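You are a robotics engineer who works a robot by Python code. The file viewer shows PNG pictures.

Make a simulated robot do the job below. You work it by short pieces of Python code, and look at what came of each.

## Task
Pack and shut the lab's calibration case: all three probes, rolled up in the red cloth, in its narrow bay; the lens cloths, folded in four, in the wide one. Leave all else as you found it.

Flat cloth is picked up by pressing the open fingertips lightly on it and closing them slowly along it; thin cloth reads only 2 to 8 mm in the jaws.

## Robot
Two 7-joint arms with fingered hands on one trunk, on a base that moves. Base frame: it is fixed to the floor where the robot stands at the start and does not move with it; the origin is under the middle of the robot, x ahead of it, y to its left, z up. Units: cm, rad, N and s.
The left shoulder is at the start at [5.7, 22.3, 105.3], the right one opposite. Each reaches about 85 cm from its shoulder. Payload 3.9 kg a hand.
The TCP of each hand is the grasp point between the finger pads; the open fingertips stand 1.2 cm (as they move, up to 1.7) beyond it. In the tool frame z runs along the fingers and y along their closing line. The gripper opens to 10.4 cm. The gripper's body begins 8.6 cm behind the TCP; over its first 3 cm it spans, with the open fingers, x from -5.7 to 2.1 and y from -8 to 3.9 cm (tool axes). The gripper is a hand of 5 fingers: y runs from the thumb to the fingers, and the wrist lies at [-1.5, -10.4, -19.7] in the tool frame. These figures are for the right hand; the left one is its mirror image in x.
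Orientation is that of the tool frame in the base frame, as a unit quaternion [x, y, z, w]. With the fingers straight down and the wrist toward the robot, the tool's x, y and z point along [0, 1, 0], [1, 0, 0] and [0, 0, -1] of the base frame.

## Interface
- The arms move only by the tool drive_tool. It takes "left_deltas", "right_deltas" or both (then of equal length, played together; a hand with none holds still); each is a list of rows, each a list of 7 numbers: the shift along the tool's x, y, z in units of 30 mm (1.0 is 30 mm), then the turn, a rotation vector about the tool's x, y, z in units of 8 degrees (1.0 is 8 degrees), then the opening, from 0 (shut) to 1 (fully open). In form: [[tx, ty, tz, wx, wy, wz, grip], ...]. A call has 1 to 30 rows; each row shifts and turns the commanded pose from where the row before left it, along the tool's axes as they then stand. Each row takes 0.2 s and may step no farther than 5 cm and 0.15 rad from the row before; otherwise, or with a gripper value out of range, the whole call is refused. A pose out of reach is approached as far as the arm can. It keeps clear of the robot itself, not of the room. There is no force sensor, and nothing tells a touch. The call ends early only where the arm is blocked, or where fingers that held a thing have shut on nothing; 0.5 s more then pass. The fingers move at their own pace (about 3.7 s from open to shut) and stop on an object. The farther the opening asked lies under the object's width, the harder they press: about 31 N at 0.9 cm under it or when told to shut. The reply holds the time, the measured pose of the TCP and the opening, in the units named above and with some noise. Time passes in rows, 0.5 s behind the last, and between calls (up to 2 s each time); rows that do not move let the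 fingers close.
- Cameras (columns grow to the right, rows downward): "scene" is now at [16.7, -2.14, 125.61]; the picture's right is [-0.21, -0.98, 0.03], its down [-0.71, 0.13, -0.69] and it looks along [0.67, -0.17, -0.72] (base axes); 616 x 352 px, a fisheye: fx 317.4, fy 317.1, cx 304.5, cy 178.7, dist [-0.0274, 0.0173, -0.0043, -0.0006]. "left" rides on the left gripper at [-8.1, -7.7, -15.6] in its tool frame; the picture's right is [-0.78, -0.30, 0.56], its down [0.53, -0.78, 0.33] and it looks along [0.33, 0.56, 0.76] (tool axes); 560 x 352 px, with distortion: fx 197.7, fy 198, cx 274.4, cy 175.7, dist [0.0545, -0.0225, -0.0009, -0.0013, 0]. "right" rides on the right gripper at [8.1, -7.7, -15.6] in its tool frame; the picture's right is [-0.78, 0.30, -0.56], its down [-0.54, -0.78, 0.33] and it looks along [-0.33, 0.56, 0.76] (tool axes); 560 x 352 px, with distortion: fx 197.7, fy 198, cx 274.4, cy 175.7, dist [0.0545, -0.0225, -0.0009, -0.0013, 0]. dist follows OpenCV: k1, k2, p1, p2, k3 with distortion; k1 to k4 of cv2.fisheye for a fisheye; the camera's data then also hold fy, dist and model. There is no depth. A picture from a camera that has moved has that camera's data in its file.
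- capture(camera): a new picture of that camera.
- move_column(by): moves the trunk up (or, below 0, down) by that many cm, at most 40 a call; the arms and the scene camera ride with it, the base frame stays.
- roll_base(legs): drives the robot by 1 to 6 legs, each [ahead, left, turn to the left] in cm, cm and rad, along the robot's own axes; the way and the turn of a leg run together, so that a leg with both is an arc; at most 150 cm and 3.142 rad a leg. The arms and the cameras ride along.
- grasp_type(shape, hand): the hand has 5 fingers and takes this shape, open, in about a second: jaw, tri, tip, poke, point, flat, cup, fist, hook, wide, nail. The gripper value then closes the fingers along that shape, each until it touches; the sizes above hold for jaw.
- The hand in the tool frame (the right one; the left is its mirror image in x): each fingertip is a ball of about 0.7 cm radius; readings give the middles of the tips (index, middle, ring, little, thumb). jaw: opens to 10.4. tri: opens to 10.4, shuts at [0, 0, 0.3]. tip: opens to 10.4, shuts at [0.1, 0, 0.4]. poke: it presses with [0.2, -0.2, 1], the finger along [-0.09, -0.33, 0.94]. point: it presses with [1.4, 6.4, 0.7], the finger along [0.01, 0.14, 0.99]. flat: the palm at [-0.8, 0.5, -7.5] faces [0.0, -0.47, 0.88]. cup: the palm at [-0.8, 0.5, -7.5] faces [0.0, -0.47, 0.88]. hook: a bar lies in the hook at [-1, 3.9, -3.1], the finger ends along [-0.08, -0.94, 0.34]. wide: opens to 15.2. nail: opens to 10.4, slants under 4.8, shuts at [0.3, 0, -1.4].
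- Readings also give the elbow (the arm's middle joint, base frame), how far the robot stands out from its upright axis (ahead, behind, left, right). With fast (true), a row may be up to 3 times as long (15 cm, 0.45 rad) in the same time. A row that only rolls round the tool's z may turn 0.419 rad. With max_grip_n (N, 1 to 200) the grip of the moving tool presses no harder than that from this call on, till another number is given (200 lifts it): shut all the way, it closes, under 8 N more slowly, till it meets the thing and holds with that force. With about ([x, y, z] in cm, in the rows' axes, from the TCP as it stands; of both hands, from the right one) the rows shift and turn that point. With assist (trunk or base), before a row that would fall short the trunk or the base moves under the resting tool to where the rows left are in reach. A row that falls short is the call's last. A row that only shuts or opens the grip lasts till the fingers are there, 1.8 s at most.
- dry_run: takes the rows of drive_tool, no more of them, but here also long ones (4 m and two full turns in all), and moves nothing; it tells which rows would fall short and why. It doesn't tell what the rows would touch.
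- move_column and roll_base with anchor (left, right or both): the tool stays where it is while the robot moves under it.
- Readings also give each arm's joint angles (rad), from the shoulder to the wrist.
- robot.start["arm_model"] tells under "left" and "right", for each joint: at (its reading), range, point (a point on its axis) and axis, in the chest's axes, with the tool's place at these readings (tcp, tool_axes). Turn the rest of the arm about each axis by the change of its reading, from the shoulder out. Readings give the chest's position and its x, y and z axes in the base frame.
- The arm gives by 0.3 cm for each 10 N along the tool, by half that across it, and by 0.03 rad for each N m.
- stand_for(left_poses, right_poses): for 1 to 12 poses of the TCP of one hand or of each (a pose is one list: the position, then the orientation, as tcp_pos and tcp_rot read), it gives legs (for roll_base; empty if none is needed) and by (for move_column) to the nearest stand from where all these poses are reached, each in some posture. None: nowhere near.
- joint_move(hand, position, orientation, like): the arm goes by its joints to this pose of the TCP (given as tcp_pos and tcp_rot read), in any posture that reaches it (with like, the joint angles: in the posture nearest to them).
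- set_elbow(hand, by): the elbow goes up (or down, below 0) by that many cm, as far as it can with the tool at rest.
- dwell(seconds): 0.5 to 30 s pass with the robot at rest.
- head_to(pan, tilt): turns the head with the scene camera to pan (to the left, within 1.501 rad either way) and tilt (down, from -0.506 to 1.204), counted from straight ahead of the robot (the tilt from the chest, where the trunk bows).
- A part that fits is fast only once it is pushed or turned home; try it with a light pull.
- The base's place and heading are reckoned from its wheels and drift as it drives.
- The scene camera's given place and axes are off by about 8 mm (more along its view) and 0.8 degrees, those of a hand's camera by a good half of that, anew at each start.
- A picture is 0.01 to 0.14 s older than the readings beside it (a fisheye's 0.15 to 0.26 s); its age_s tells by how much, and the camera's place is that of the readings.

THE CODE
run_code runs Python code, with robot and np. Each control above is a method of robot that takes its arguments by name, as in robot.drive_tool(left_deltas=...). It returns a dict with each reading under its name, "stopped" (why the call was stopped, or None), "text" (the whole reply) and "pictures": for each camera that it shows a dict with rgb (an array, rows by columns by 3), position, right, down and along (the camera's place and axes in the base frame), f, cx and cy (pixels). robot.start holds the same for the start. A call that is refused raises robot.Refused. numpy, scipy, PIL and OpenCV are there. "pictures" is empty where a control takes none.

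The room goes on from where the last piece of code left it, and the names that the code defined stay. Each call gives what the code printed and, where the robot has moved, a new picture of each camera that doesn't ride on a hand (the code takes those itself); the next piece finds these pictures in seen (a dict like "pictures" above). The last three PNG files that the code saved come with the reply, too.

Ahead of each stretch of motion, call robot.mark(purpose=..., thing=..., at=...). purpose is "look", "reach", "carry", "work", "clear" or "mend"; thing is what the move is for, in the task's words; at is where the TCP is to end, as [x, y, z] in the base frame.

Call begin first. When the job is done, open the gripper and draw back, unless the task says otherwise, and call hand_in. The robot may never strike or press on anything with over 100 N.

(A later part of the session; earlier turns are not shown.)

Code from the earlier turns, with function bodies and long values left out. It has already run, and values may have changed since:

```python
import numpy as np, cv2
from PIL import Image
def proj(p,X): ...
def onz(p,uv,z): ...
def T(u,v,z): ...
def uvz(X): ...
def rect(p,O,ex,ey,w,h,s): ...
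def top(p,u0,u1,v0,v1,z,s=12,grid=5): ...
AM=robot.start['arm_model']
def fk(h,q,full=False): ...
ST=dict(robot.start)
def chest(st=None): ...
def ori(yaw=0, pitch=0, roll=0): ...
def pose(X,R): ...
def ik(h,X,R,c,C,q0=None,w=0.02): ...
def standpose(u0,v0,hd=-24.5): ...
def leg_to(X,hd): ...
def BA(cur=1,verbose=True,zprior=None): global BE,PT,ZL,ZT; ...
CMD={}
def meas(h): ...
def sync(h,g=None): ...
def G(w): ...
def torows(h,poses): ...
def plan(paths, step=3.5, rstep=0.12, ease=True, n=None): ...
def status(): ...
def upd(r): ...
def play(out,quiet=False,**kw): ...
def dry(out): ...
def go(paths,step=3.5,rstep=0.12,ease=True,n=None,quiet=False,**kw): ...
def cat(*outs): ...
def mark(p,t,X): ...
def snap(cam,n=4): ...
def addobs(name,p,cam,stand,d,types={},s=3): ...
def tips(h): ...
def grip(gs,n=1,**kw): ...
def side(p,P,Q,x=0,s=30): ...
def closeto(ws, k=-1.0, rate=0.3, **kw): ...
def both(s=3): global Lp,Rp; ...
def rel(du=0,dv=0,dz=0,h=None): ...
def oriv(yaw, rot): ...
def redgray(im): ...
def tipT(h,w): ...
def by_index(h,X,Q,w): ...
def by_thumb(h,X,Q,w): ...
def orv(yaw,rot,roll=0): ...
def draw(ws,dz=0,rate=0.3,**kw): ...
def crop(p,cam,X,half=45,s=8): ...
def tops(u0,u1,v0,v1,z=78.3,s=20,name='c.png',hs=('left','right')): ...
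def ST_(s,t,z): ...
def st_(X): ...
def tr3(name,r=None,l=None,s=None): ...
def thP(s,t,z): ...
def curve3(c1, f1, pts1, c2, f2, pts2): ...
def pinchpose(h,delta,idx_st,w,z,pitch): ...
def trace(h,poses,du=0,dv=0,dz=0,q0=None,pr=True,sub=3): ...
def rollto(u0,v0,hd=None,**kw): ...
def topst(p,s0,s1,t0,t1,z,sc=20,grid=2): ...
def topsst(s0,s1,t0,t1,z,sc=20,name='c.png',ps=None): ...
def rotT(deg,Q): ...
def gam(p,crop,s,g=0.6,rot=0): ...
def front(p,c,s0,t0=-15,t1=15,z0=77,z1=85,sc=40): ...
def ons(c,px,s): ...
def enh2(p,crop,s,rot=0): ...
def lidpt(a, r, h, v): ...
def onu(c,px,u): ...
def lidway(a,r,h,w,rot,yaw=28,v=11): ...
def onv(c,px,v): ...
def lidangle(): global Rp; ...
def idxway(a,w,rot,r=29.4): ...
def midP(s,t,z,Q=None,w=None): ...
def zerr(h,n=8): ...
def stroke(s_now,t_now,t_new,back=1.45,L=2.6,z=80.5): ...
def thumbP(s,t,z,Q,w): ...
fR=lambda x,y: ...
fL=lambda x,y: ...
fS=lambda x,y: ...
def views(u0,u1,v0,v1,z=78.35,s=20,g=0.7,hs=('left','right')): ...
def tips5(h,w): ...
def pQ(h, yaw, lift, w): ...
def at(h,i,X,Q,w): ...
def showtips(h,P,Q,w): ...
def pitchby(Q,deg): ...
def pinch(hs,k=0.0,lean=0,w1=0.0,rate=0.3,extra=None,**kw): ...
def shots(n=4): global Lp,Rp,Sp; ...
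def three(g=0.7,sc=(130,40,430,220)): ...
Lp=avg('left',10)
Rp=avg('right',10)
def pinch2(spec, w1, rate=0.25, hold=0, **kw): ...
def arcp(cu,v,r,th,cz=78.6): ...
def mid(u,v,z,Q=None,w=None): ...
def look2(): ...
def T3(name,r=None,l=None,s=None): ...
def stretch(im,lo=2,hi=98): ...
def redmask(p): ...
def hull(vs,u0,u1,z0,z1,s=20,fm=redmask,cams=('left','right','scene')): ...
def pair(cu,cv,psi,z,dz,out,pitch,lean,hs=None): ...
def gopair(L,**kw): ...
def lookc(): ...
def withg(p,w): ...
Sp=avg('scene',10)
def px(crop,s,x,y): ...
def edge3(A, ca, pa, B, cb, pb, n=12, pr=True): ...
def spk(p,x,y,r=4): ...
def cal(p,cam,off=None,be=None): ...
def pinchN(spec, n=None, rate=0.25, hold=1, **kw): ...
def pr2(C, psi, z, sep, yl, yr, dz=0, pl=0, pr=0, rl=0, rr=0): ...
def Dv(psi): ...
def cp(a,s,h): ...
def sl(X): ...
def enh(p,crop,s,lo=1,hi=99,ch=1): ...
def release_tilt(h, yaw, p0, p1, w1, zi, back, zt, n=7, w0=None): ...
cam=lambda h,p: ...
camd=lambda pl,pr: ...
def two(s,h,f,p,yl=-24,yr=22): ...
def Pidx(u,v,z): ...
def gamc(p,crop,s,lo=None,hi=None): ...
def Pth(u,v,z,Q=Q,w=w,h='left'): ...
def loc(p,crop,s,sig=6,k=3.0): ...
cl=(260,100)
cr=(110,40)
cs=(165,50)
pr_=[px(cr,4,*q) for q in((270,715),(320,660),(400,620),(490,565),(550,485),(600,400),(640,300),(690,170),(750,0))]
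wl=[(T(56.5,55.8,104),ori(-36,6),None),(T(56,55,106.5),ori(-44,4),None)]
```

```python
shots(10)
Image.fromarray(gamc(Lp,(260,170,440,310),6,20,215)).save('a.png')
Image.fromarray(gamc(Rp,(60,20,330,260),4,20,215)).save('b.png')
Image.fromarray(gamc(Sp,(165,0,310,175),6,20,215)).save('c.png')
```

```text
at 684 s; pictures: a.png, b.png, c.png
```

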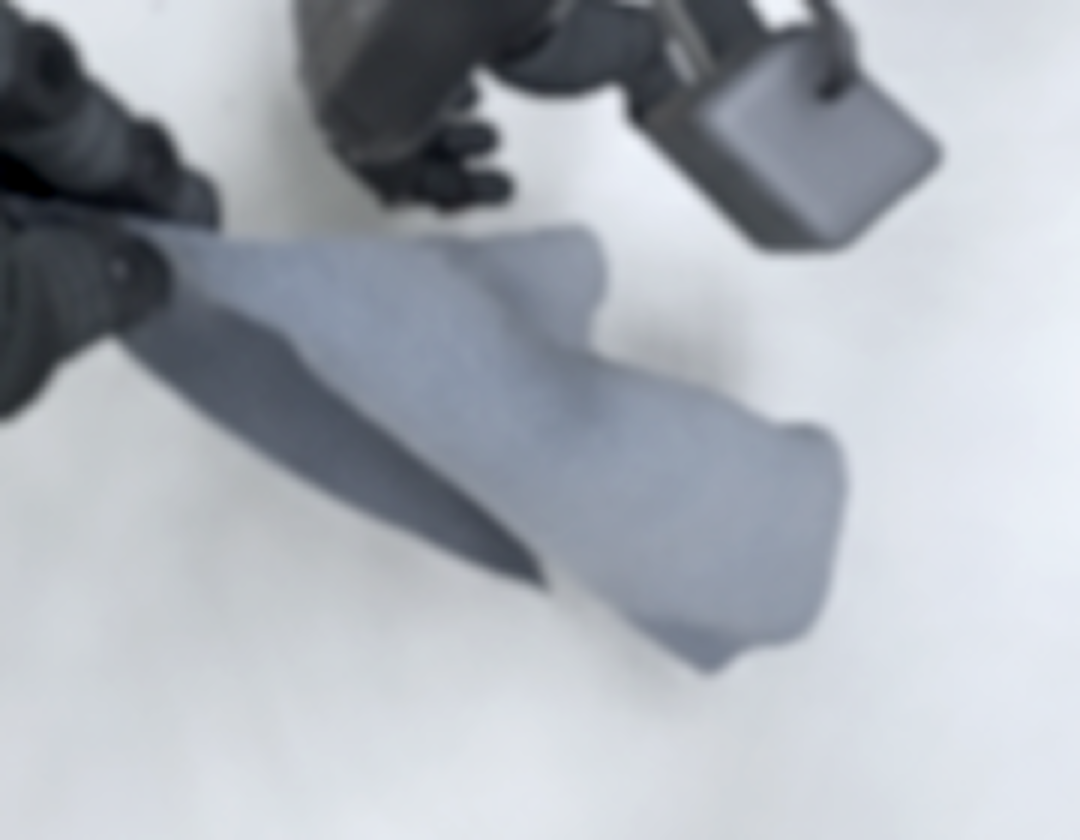

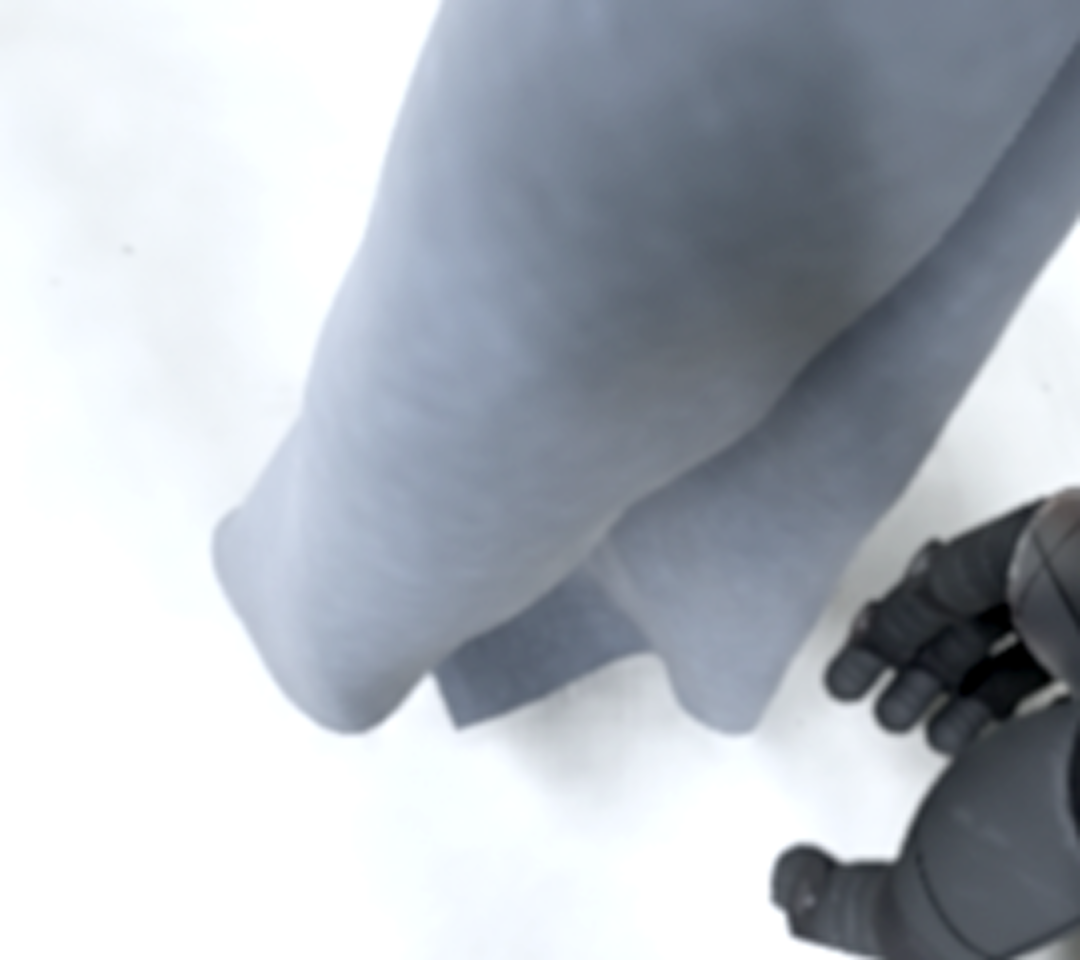

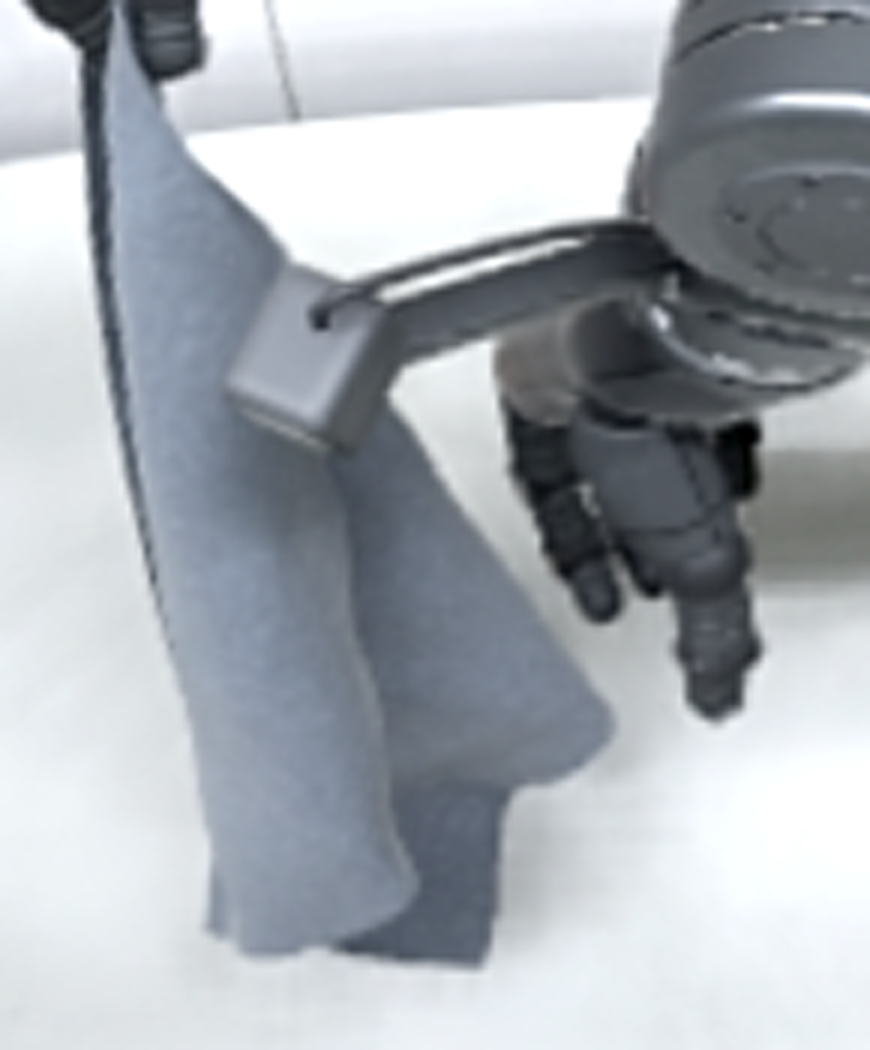

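```python
cl=(260,170); cr=(60,20); cs=(165,0)
T3('C',l=px(cl,6,708,673),s=px(cs,6,207,933))
T3('bend1',l=px(cl,6,805,635),s=px(cs,6,250,953),r=px(cr,4,215,545))
T3('bend2',l=px(cl,6,835,440),s=px(cs,6,410,900),r=px(cr,4,360,732))
T3('bend3',l=px(cl,6,595,235),s=px(cs,6,612,725),r=px(cr,4,745,732))
T3('D',s=px(cs,6,485,968),r=px(cr,4,458,730))
print('B',[uvz(onz(cal(Lp,'left'),px(cl,6,545,590),z)).round(1) for z in(83,84,85,86)])
e=edge3(Lp,'left',[px(cl,6,*q) for q in((200,290),(280,335),(300,365),(540,560),(708,673))],Sp,'scene',[px(cs,6,*q) for q in((115,20),(105,100),(120,300),(150,520),(190,720),(210,850),(207,933))],n=8)
c_now,C_now=chest()
for yaw in(30,45,60):
  for (u,v) in((58,50),(62,46),(62,54)):
    for pt in(0,-15):
        print(yaw,u,v,pt,trace('left',[tuple(CMD['left'][:2]),(T((56+u)/2,(55+v)/2,109),ori((yaw-44)/2,pt/2)),(T(u,v,111),ori(yaw,pt))],pr=False,sub=6))
```

```text
C [50.89 58.76 81.45] [0.8, 0.7]
bend1 [48.89 56.57 83.3 ] [3.1, 0.5, 1.1]
bend2 [49.17 51.84 85.21] [4.1, 1.3, 1.2]
bend3 [57.16 47.72 82.03] [2.6, 1.3, 0.3]
D [51.71 51.45 77.88] [1.3, 0.8]
B [array([55. , 58.5, 83. ]), array([54.8, 58.4, 84. ]), array([54.5, 58.3, 85. ]), array([54.2, 58.2, 86. ])]
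    [ 54.3  54.8 106.3] [0.2, 0.1] 0.06
    [ 53.6  55.  104.9] [0.0, 0.0] 0.15
    [ 53.5  55.5 102.1] [0.0, 0.0] 0.27
    [53.3 56.  99.1] [0.0, 0.0] 0.4
    [53.1 56.6 95.3] [0.0, 0.0] 0.54
    [52.9 57.4 90.1] [0.0, 0.0] 0.71
    [52.2 58.1 85.1] [0.0, 0.0] 0.87
    [50.8 58.6 82.1] [0.0, 0.0] 0.98
30 58 50 0 (np.float64(0.0), np.float64(0.32))
30 58 50 -15 (np.float64(0.0), np.float64(0.37))
30 62 46 0 (np.float64(0.0), np.float64(0.39))
30 62 46 -15 (np.float64(0.0), np.float64(0.37))
30 62 54 0 (np.float64(0.0), np.float64(0.37))
30 62 54 -15 (np.float64(0.0), np.float64(0.37))
45 58 50 0 (np.float64(0.0), np.float64(0.28))
45 58 50 -15 (np.float64(0.0), np.float64(0.3))
45 62 46 0 (np.float64(0.0), np.float64(0.29))
45 62 46 -15 (np.float64(0.0), np.float64(0.29))
45 62 54 0 (np.float64(0.0), np.float64(0.3))
45 62 54 -15 (np.float64(0.0), np.float64(0.3))
60 58 50 0 (np.float64(0.0), np.float64(0.17))
60 58 50 -15 (np.float64(0.0), np.float64(0.23))
60 62 46 0 (np.float64(0.0), np.float64(0.15))
60 62 46 -15 (np.float64(0.0), np.float64(0.2))
60 62 54 0 (np.float64(0.0), np.float64(0.18))
60 62 54 -15 (np.float64(0.0), np.float64(0.22))
at 684 s; pictures: none, as the robot has not moved
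```

```python
c_now,C_now=chest()
for yaw in(60,70,80):
  for (u,v,z) in((64,46,113),(60,48,113),(66,50,113)):
    for pt,rl in((0,0),(-15,0),(-15,-20),(-15,20)):
        print('L',yaw,u,v,pt,rl,trace('left',[tuple(CMD['left'][:2]),(T((56+u)/2,(55+v)/2,110),ori((yaw-44)/2,pt/2,rl/2)),(T(u,v,z),ori(yaw,pt,rl))],pr=False,sub=6))
for yaw in(-60,-75,-90):
  for pt in(0,-20):
    for rl in(45,65):
        Q=ori(yaw,pt,rl); P=T(62,40,89)
        print('R',yaw,pt,rl,trace('right',[tuple(CMD['right'][:2]),(T(54,38,92),ori(-15,pt/2,rl/2)),(P-Q[:,2]*7,Q),(P,Q)],pr=False,sub=6),uvz(P+Q@np.array([-1.5,-10.4,-19.7])).round(0))
```

```text
L 60 64 46 0 0 (np.float64(0.0), np.float64(0.13))
L 60 64 46 -15 0 (np.float64(0.0), np.float64(0.15))
L 60 64 46 -15 -20 (np.float64(0.0), np.float64(0.37))
L 60 64 46 -15 20 (np.float64(1.57), np.float64(0.01))
L 60 60 48 0 0 (np.float64(0.0), np.float64(0.14))
L 60 60 48 -15 0 (np.float64(0.0), np.float64(0.18))
L 60 60 48 -15 -20 (np.float64(0.0), np.float64(0.3))
L 60 60 48 -15 20 (np.float64(0.01), np.float64(0.01))
L 60 66 50 0 0 (np.float64(0.0), np.float64(0.15))
L 60 66 50 -15 0 (np.float64(0.0), np.float64(0.16))
L 60 66 50 -15 -20 (np.float64(0.0), np.float64(0.39))
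L 60 66 50 -15 20 (np.float64(1.49), np.float64(0.01))
L 70 64 46 0 0 (np.float64(0.0), np.float64(0.03))
L 70 64 46 -15 0 (np.float64(0.0), np.float64(0.08))
L 70 64 46 -15 -20 (np.float64(0.0), np.float64(0.36))
L 70 64 46 -15 20 (np.float64(2.53), np.float64(0.01))
L 70 60 48 0 0 (np.float64(0.0), np.float64(0.05))
L 70 60 48 -15 0 (np.float64(0.0), np.float64(0.13))
L 70 60 48 -15 -20 (np.float64(0.0), np.float64(0.29))
L 70 60 48 -15 20 (np.float64(0.76), np.float64(0.01))
L 70 66 50 0 0 (np.float64(0.0), np.float64(0.06))
L 70 66 50 -15 0 (np.float64(0.0), np.float64(0.09))
L 70 66 50 -15 -20 (np.float64(0.0), np.float64(0.38))
L 70 66 50 -15 20 (np.float64(2.49), np.float64(0.01))
L 80 64 46 0 0 (np.float64(0.01), np.float64(0.01))
L 80 64 46 -15 0 (np.float64(0.0), np.float64(0.02))
L 80 64 46 -15 -20 (np.float64(0.0), np.float64(0.31))
L 80 64 46 -15 20 (np.float64(3.38), np.float64(0.01))
L 80 60 48 0 0 (np.float64(0.0), np.float64(0.01))
L 80 60 48 -15 0 (np.float64(0.0), np.float64(0.07))
L 80 60 48 -15 -20 (np.float64(0.0), np.float64(0.28))
L 80 60 48 -15 20 (np.float64(1.67), np.float64(0.01))
L 80 66 50 0 0 (np.float64(0.0), np.float64(0.01))
L 80 66 50 -15 0 (np.float64(0.0), np.float64(0.03))
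L 80 66 50 -15 -20 (np.float64(0.0), np.float64(0.32))
L 80 66 50 -15 20 (np.float64(3.4), np.float64(0.01))
R -60 0 45 (np.float64(0.05), np.float64(0.01)) [ 44.  42. 102.]
R -60 0 65 (np.float64(0.01), np.float64(0.01)) [41. 40. 96.]
R -60 -20 45 (np.float64(0.0), np.float64(0.11)) [ 46.  37. 105.]
R -60 -20 65 (np.float64(0.0), np.float64(0.01)) [42. 37. 99.]
R -75 0 45 (np.float64(4.42), np.float64(0.01)) [ 45.  46. 102.]
R -75 0 65 (np.float64(6.19), np.float64(0.01)) [41. 45. 96.]
R -75 -20 45 (np.float64(2.81), np.float64(0.01)) [ 46.  41. 105.]
R -75 -20 65 (np.float64(1.95), np.float64(0.01)) [42. 42. 99.]
R -90 0 45 (np.float64(8.15), np.float64(0.01)) [ 47.  50. 102.]
R -90 0 65 (np.float64(7.74), np.float64(0.01)) [44. 50. 96.]
R -90 -20 45 (np.float64(7.68), np.float64(0.01)) [ 47.  45. 105.]
R -90 -20 65 (np.float64(5.81), np.float64(0.01)) [44. 47. 99.]
at 684 s; pictures: none, as the robot has not moved
```

```python
print(np.array(AM['right']['range']).round(2).tolist())
for (u,v,z) in((62,40,90),(66,38,91),(70,38,91)):
  for yaw,pt,rl in((-55,-20,45),(-55,-10,55),(-65,-25,50),(-45,-10,45)):
    Q=ori(yaw,pt,rl); P=T(u,v,z)
    print(u,v,yaw,pt,rl,'y',uvz(Q[:,1]).round(2),'z',uvz(Q[:,2]).round(2),'x',uvz(Q[:,0]).round(2))
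    c=c_now; q=np.array(ST['right_joint angles'])
    seq=[tuple(CMD['right'][:2]),(T(56,38,92),ori(-15,pt/2,rl/2)),(P-Q[:,2]*6,Q),(P,Q)]
    import io,contextlib
    b=io.StringIO()
    with contextlib.redirect_stdout(b): r=trace('right',seq,pr=True,sub=6)
    print(r,'\n'.join(b.getvalue().split('\n')[2:4]))
```

```text
[[-1.15, 2.97], [-0.4, 2.57], [-2.57, 2.57], [0.03, 2.51], [-2.86, 2.86], [-2.01, 2.01], [-3.0, 3.0]]
62 40 -55 -20 45 y [ 0.54 -0.77 -0.34] z [ 0.44  0.6  -0.66] x [0.72 0.21 0.66]
(np.float64(0.0), np.float64(0.2))    right [59. 36. 94.] [ 1.54  0.56 -1.2   2.19  0.82 -1.8   2.75] err 0.00
   right [62. 40. 90.] [ 1.49  0.45 -1.29  2.05  0.69 -1.72  2.75] err 0.00
62 40 -55 -10 55 y [ 0.56 -0.81 -0.17] z [ 0.61  0.55 -0.56] x [0.55 0.21 0.81]
(np.float64(0.0), np.float64(0.08))    right [58. 37. 93.] [ 1.42  0.5  -1.27  2.31  0.42 -1.93  2.78] err 0.00
   right [62. 40. 90.] [ 1.39  0.42 -1.34  2.13  0.32 -1.81  2.78] err 0.00
62 40 -65 -25 50 y [ 0.38 -0.82 -0.42] z [ 0.58  0.57 -0.58] x [ 0.72 -0.02  0.69]
(np.float64(0.0), np.float64(0.01))    right [59. 37. 93.] [ 1.45  0.48 -1.17  2.23  0.7  -1.95  2.99] err 0.00
   right [62. 40. 90.] [ 1.42  0.39 -1.25  2.06  0.59 -1.84  2.97] err 0.00
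62 40 -45 -10 45 y [ 0.7  -0.7  -0.17] z [ 0.41  0.59 -0.7 ] x [0.59 0.41 0.7 ]
(np.float64(0.0), np.float64(0.26))    right [60. 36. 94.] [ 1.52  0.59 -1.22  2.23  0.7  -1.74  2.53] err 0.00
   right [62. 40. 90.] [ 1.47  0.48 -1.31  2.09  0.58 -1.67  2.54] err 0.00
66 38 -55 -20 45 y [ 0.54 -0.77 -0.34] z [ 0.44  0.6  -0.66] x [0.72 0.21 0.66]
(np.float64(0.0), np.float64(0.3))    right [63. 34. 95.] [ 1.56  0.6  -1.18  2.07  0.84 -1.71  2.62] err 0.00
   right [66. 38. 91.] [ 1.51  0.49 -1.26  1.94  0.72 -1.63  2.64] err 0.00
66 38 -55 -10 55 y [ 0.56 -0.81 -0.17] z [ 0.61  0.55 -0.56] x [0.55 0.21 0.81]
(np.float64(0.0), np.float64(0.21))    right [62. 35. 94.] [ 1.43  0.57 -1.22  2.22  0.46 -1.79  2.69] err 0.00
   right [66. 38. 91.] [ 1.4   0.47 -1.29  2.04  0.36 -1.69  2.69] err 0.00
66 38 -65 -25 50 y [ 0.38 -0.82 -0.42] z [ 0.58  0.57 -0.58] x [ 0.72 -0.02  0.69]
(np.float64(0.0), np.float64(0.1))    right [63. 35. 94.] [ 1.51  0.55 -1.18  2.12  0.75 -1.82  2.9 ] err 0.00
   right [66. 38. 91.] [ 1.48  0.45 -1.25  1.95  0.65 -1.72  2.89] err 0.00
66 38 -45 -10 45 y [ 0.7  -0.7  -0.17] z [ 0.41  0.59 -0.7 ] x [0.59 0.41 0.7 ]
(np.float64(0.0), np.float64(0.36))    right [64. 34. 95.] [ 1.54  0.64 -1.19  2.11  0.73 -1.63  2.41] err 0.00
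   right [66. 38. 91.] [ 1.49  0.53 -1.27  1.98  0.61 -1.57  2.44] err 0.00
70 38 -55 -20 45 y [ 0.54 -0.77 -0.34] z [ 0.44  0.6  -0.66] x [0.72 0.21 0.66]
(np.float64(0.0), np.float64(0.38))    right [67. 34. 95.] [ 1.56  0.57 -1.18  1.92  0.82 -1.63  2.53] err 0.00
   right [70. 38. 91.] [ 1.52  0.46 -1.25  1.78  0.72 -1.55  2.55] err 0.00
70 38 -55 -10 55 y [ 0.56 -0.81 -0.17] z [ 0.61  0.55 -0.56] x [0.55 0.21 0.81]
(np.float64(0.0), np.float64(0.32))    right [66. 35. 94.] [ 1.44  0.56 -1.21  2.08  0.46 -1.69  2.63] err 0.00
   right [70. 38. 91.] [ 1.41  0.45 -1.27  1.89  0.37 -1.59  2.63] err 0.00
70 38 -65 -25 50 y [ 0.38 -0.82 -0.42] z [ 0.58  0.57 -0.58] x [ 0.72 -0.02  0.69]
(np.float64(0.0), np.float64(0.18))    right [67. 35. 94.] [ 1.52  0.53 -1.18  1.98  0.73 -1.73  2.82] err 0.00
   right [70. 38. 91.] [ 1.49  0.42 -1.25  1.8   0.64 -1.63  2.81] err 0.00
70 38 -45 -10 45 y [ 0.7  -0.7  -0.17] z [ 0.41  0.59 -0.7 ] x [0.59 0.41 0.7 ]
(np.float64(0.0), np.float64(0.36))    right [68. 34. 95.] [ 1.55  0.6  -1.2   1.96  0.73 -1.55  2.33] err 0.00
   right [70. 38. 91.] [ 1.49  0.49 -1.27  1.83  0.62 -1.48  2.36] err 0.00
at 684 s; pictures: none, as the robot has not moved
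```

```python
wl=[(T(59.5,55,110),ori(-8,-2,-7),None),(T(64,52,112.3),ori(40,-10,-16),None),(T(67,48,113),ori(88,-15,-24),None)]
wr=[(T(56,40,88.5),ori(10,-9,12),G(3.6)),(T(55,36,92.5),ori(-22,-11,30),G(3.4)),(T(57,35,94.5),ori(-50,-13,46),G(3.2))]
print(trace('left',[tuple(CMD['left'][:2])]+[w[:2] for w in wl],pr=True,sub=5))
print(trace('right',[tuple(CMD['right'][:2])]+[w[:2] for w in wr],pr=True,sub=5))
print([camd(a,b) for a,b in zip(wl,wr)])
out=plan({'left':wl,'right':wr},step=2.5,rstep=0.11); o=dry(out)
```

```text
left [ 56.  55. 106.] [ 2.37  0.91 -1.7   1.91  1.88 -1.1   0.28] err 0.00
   left [ 60.  55. 110.] [ 2.51  0.73 -1.81  1.74  1.78 -1.28  0.92] err 0.00
   left [ 64.  52. 112.] [ 2.57  0.44 -1.93  1.47  1.81 -1.49  1.74] err 0.00
   left [ 67.  48. 113.] [ 2.56  0.09 -2.05  1.15  1.92 -1.71  2.54] err 0.00
(np.float64(0.0), np.float64(0.3))
   right [58. 46. 86.] [ 1.68  0.31 -1.46  1.75  1.14 -1.35  0.91] err 0.00
   right [56. 40. 88.] [ 1.65  0.54 -1.36  1.97  1.16 -1.43  1.34] err 0.00
   right [55. 36. 92.] [ 1.6   0.7  -1.23  2.23  1.05 -1.56  2.05] err 0.00
   right [57. 35. 94.] [ 1.55  0.62 -1.23  2.32  0.76 -1.83  2.69] err 0.00
(np.float64(0.0), np.float64(0.18))
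[21.2, 24.7, 28.4]
DRY 27 every row is in reach
left fingertips at the last pose, as now bent (base frame): [[82.0, 15.6, 112.9], [80.1, 16.3, 111.9], [78.4, 16.7, 111.8], [77.0, 17.8, 112.2], [80.8, 15.6, 112.6]]
right fingertips at the last pose, as now bent (base frame): [[67.8, 5.9, 94.1], [66.5, 5.8, 92.9], [65.2, 5.6, 91.9], [63.3, 4.9, 91.6], [65.9, 10.8, 94.9]]
at 684 s; pictures: scene
```

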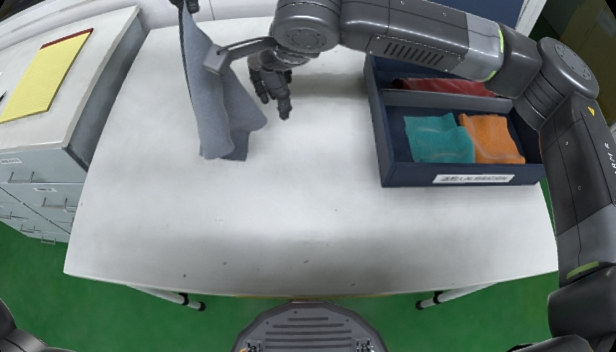

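```python
mark('reach','grey lens cloth',T(65,41,90))
ok=play(out)
shots(6); shots(8)
Image.fromarray(gamc(Lp,(200,120,460,340),4,20,215)).save('a.png')
Image.fromarray(gamc(Rp,(100,0,460,300),3,20,215)).save('b.png')
Image.fromarray(gamc(Sp,(205,0,380,150),6,20,215)).save('c.png')
```

```text
left at [ 67.04  47.87 112.9 ] err [ 0.04 -0.13 -0.1 ] rot [ 0.3 -0.  -0.1] w 0.0 q [ 2.56  0.1  -2.04  1.16  1.91 -1.71  2.54] elb [ 37.  65. 129.]
right at [57.06 34.91 94.42] err [ 0.06 -0.09 -0.08] rot [ 0.1 -0.1  0.3] w 3.21 q [ 1.57  0.62 -1.25  2.32  0.76 -1.81  2.7 ] elb [ 42.   2. 101.]
chest [ 10.63  40.92 105.98] clock 690.1
at 691 s; pictures: scene, a.png, b.png, c.png
```

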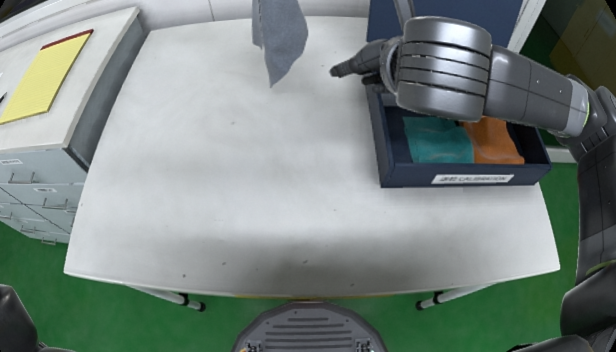

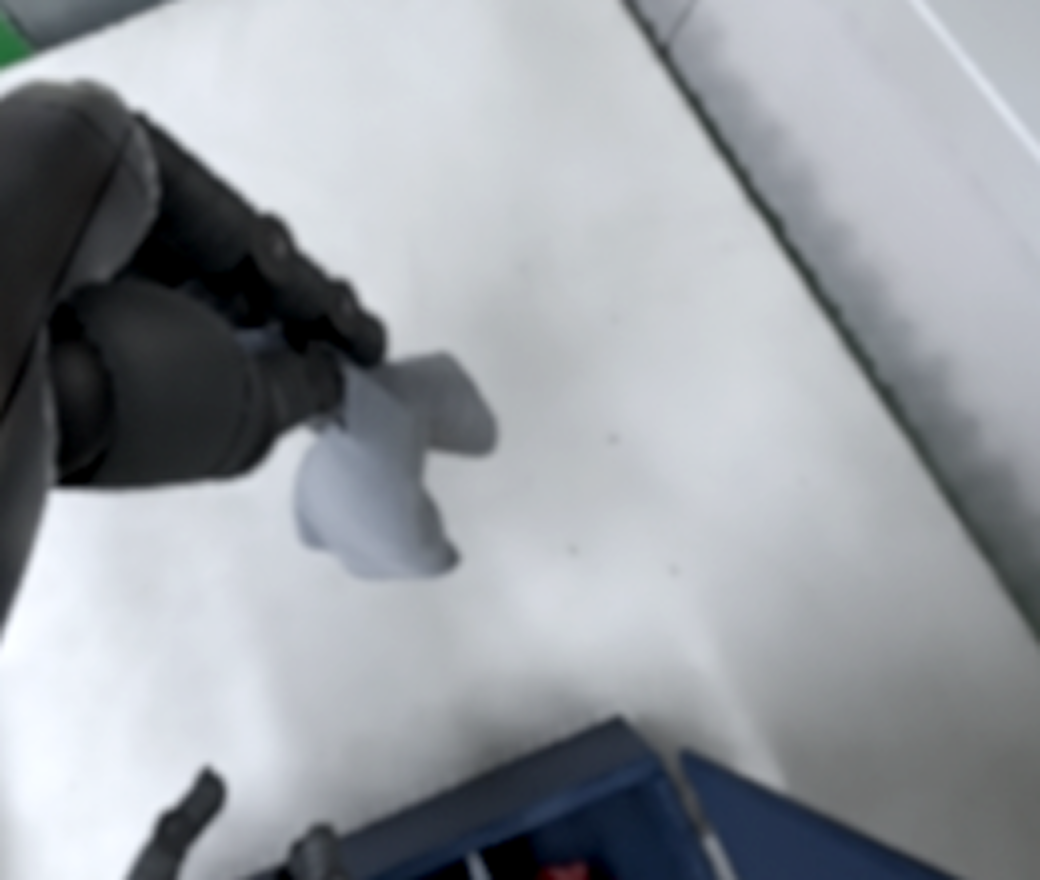

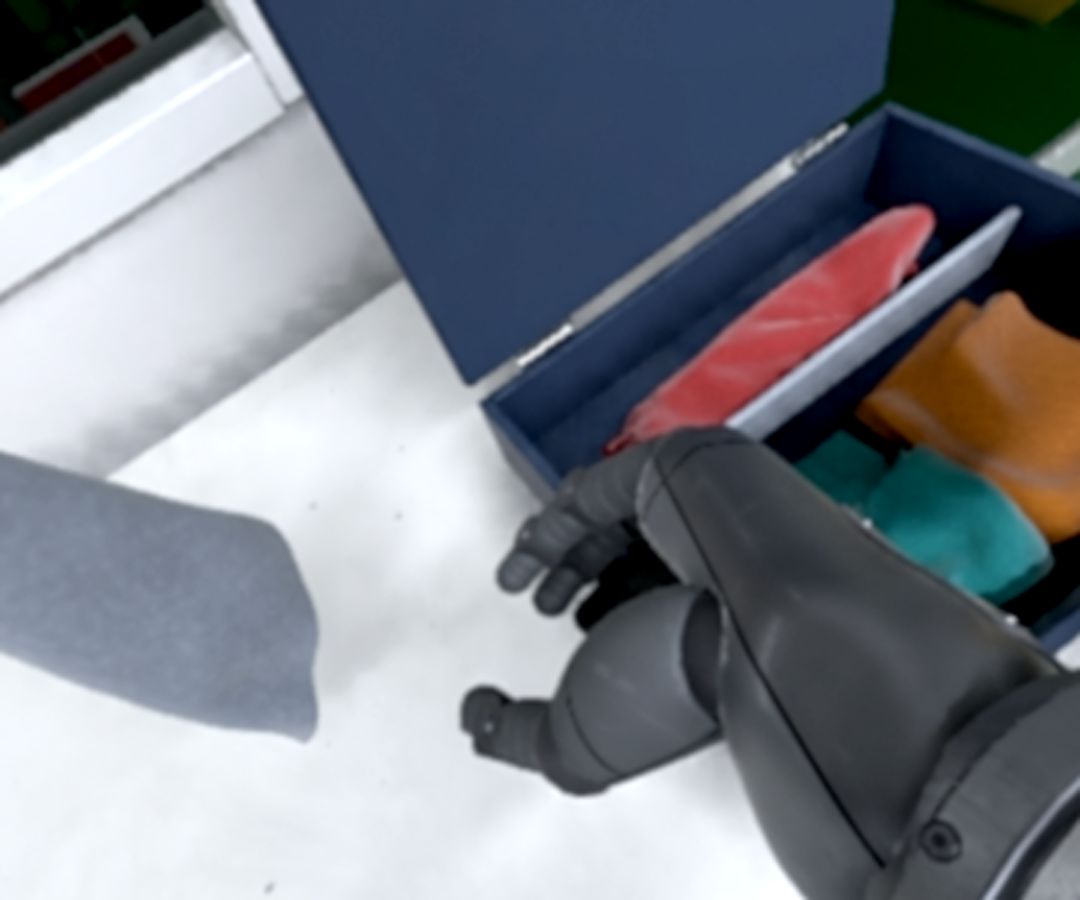

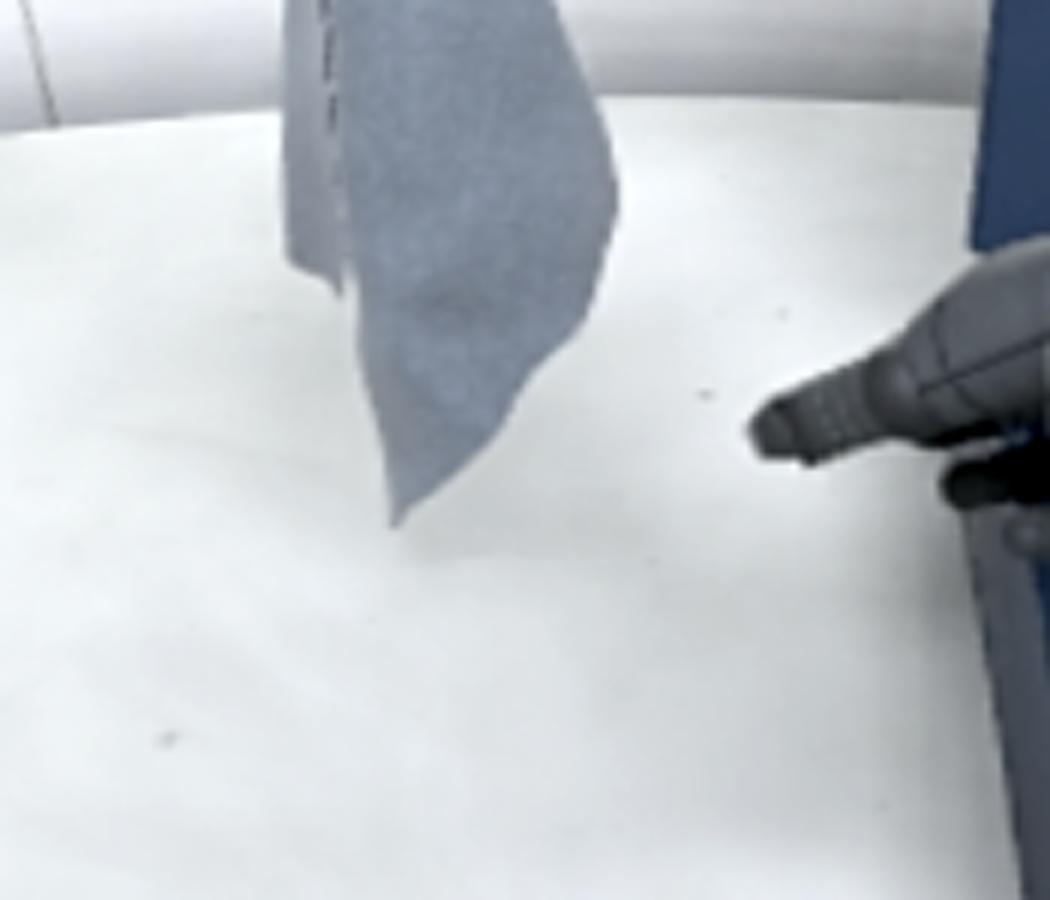

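```python
shots(8)
cl=(250,185); cr=(0,110); cs=(235,0)
Image.fromarray(gamc(Lp,(250,185,340,280),11,20,215)).save('a.png')
Image.fromarray(gamc(Rp,(0,110,230,270),5,20,215)).save('b.png')
Image.fromarray(gamc(Sp,(235,0,325,100),10,20,215)).save('c.png')
T3('C',r=px((100,0),3,305,742),s=px((205,0),6,393,527))
```

```text
C [63.32 47.18 83.96] [0.1, 0.1]
at 691 s; pictures: a.png, b.png, c.png
```

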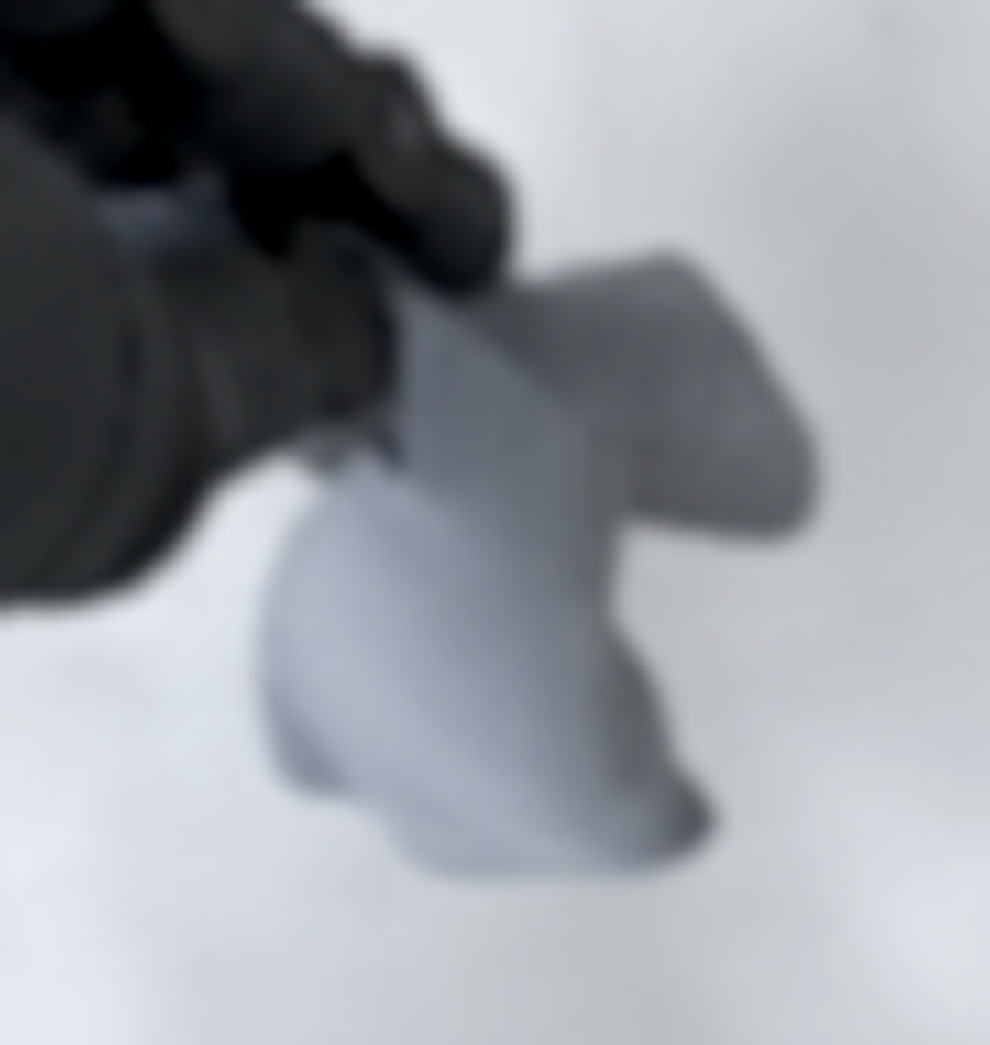

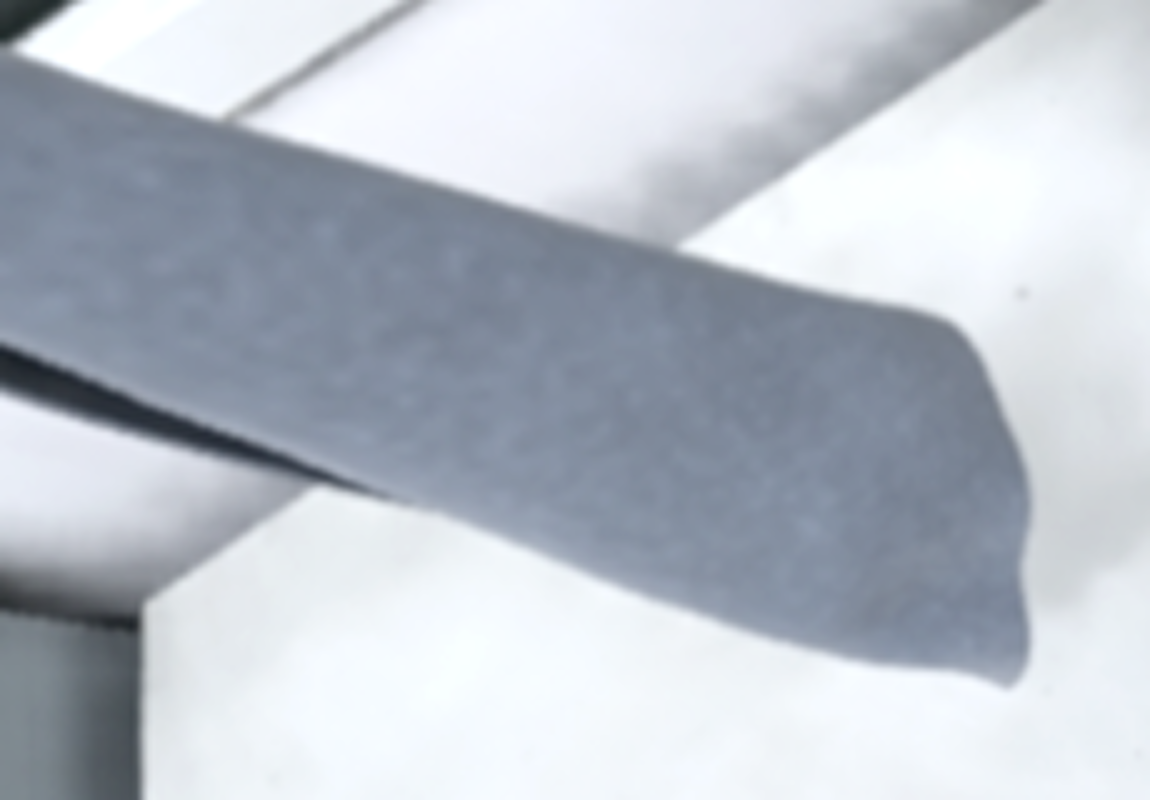

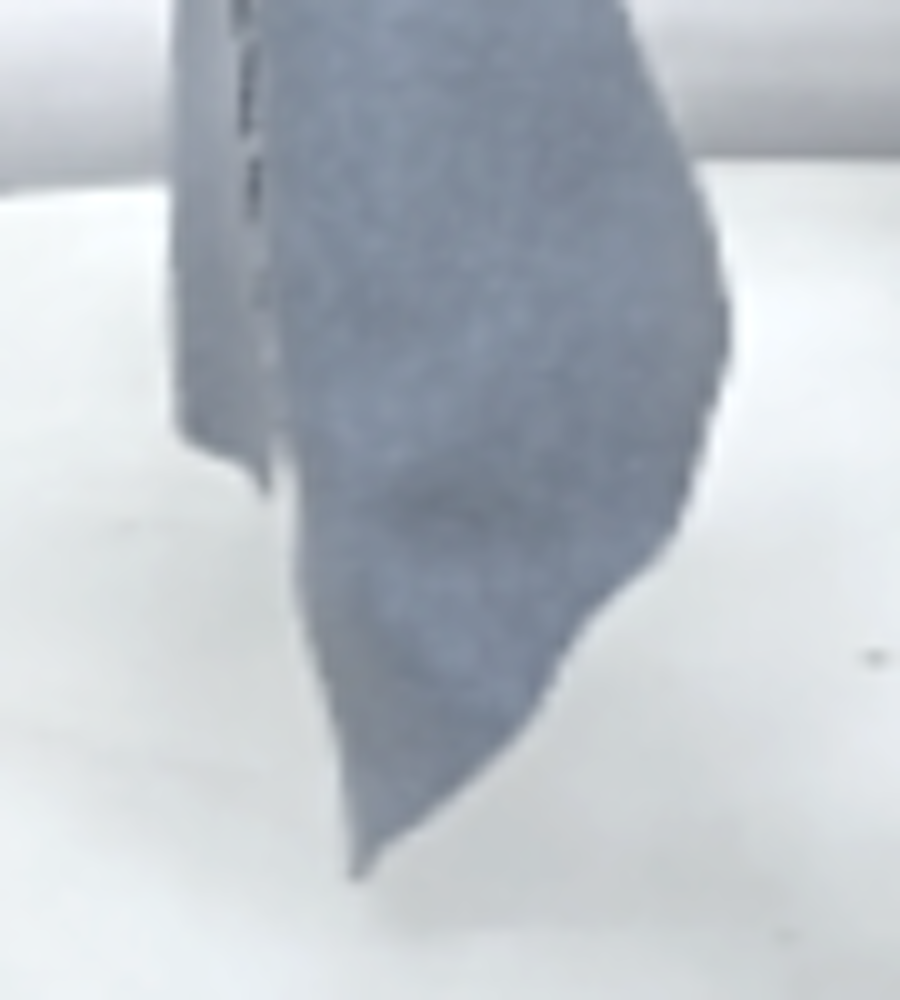

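```python
def pj(p,c,o,s,X): return ((np.array(proj(cal(p,c),X))-o+0.5)*s).round(0).tolist()
print('D in left',pj(Lp,'left',cl,11,T(63.3,47.2,84)),'cam',uvz(Lp['position']),uvz(Rp['position']),uvz(Sp['position']))
print('left boundary')
e=edge3(Rp,'right',[px(cr,5,*q) for q in((1010,688),(950,672),(860,660),(700,620),(560,560),(420,500),(200,415),(0,340))],Sp,'scene',[px(cs,10,*q) for q in((357,880),(338,740),(300,590),(295,460),(275,330),(268,150),(262,0))],n=10)
for X in e: print(X.round(1),pj(Lp,'left',cl,11,T(*X)))
print('bottom/right boundary')
e=edge3(Rp,'right',[px(cr,5,*q) for q in((1010,688),(1030,640),(1020,570),(1030,490),(990,380),(950,320),(800,290),(500,200))],Sp,'scene',[px(cs,10,*q) for q in((357,880),(440,805),(525,730),(590,615),(670,545),(730,340),(700,180),(625,0))],n=10,pr=False)
for X in e: print(X.round(1),pj(Lp,'left',cl,11,T(*X)))
S_=cal(Sp,'scene')
for z in(88,90,92,94):
    X=onz(S_,px(cs,10,268,495),z); print(z,uvz(X).round(1),pj(Lp,'left',cl,11,X),pj(Rp,'right',cr,5,X))
```

```text
D in left [279.0, 559.0] cam [ 68.18  44.81 131.88] [ 50.36  34.18 112.52] [ 23.92  40.99 123.71]
left boundary
    [63.2 47.1 84.1] [0.1, 0.1] 0.01
    [63.5 47.3 89.1] [0.0, 0.0] 0.26
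    [63.5 47.3 93.2] [0.0, 0.0] 0.47
    [63.9 47.4 96. ] [0.1, 0.0] 0.65
    [64.4 47.2 98.4] [0.2, 0.1] 0.81
    [ 64.8  47.2 100.3] [0.2, 0.1] 0.94
    [ 65.1  47.2 101.4] [6.4, 2.5] 1.0
    [ 65.1  47.2 102.2] [18.5, 7.0] 1.0
    [ 64.5  47.  103.2] [30.8, 11.2] 1.0
    [ 63.6  46.6 104.3] [43.5, 15.1] 1.0
[63.2 47.1 84.1] [276.0, 564.0]
[63.5 47.3 89.1] [254.0, 542.0]
[63.5 47.3 93.2] [228.0, 538.0]
[63.9 47.4 96. ] [227.0, 517.0]
[64.4 47.2 98.4] [236.0, 507.0]
[ 64.8  47.2 100.3] [246.0, 495.0]
[ 65.1  47.2 101.4] [257.0, 476.0]
[ 65.1  47.2 102.2] [246.0, 476.0]
[ 64.5  47.  103.2] [204.0, 507.0]
[ 63.6  46.6 104.3] [137.0, 562.0]
bottom/right boundary
[63.3 47.1 84. ] [278.0, 562.0]
[66.4 46.2 82.4] [432.0, 547.0]
[66.3 43.  87.2] [482.0, 703.0]
[65.5 40.8 92.6] [486.0, 870.0]
[67.9 40.6 93.3] [625.0, 831.0]
[67.1 41.  96.5] [573.0, 843.0]
[66.9 41.6 98.5] [544.0, 819.0]
[67.  42.  99.9] [534.0, 793.0]
[ 66.3  42.1 101. ] [482.0, 813.0]
[ 65.   42.  102.4] [388.0, 873.0]
88 [69.5 48.8 88. ] [512.0, 352.0] [810.0, 532.0]
90 [66.9 48.4 90. ] [395.0, 416.0] [798.0, 578.0]
92 [64.3 47.9 92. ] [267.0, 487.0] [783.0, 635.0]
94 [61.8 47.5 94. ] [123.0, 567.0] [764.0, 709.0]
at 691 s; pictures: none, as the robot has not moved
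```

```python
shots(16)
def loc2(p,crop,s,lo,hi):
    im=p['rgb'][crop[1]:crop[3],crop[0]:crop[2]].astype(np.float32).mean(2)
    im=cv2.resize(im,None,fx=s,fy=s,interpolation=cv2.INTER_CUBIC); return (np.clip((im-lo)/(hi-lo),0,1)*255).astype(np.uint8)
for p,n in((Lp,'l'),(Rp,'r'),(Sp,'s')): print(n,p['rgb'].shape)
print(Lp['rgb'][220:260:8,280:310:6].mean(2).round(0))
print(Rp['rgb'][170:240:14,120:200:16].mean(2).round(0))
print(Sp['rgb'][5:70:12,255:300:8].mean(2).round(0))
Image.fromarray(loc2(Lp,(245,180,345,280),10,30,170)).save('a.png')
Image.fromarray(loc2(Rp,(0,90,230,280),5,70,150)).save('b.png')
Image.fromarray(loc2(Sp,(235,0,325,100),10,95,170)).save('c.png')
```

```text
l (352, 560, 3)
r (352, 560, 3)
s (352, 616, 3)
[[ 36.  63.  83.  77.  73.]
 [107. 100.  90.  86.  76.]
 [145. 125. 113.  95.  83.]
 [150. 138. 121. 105.  89.]
 [139. 145. 134. 117.  92.]]
[[110. 106. 105. 111. 198.]
 [113. 110. 105. 111. 104.]
 [114. 111. 112. 114. 107.]
 [119. 114. 116. 114. 106.]
 [182. 125. 117. 117. 109.]]
[[133. 114. 119. 117. 114. 113.]
 [125. 111. 114. 113. 114. 111.]
 [114. 109. 109. 115. 116. 118.]
 [109. 122. 116. 116. 109. 110.]
 [180. 179. 113. 105. 103. 110.]
 [176. 177. 109. 117. 111. 179.]]
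at 691 s; pictures: a.png, b.png, c.png
```

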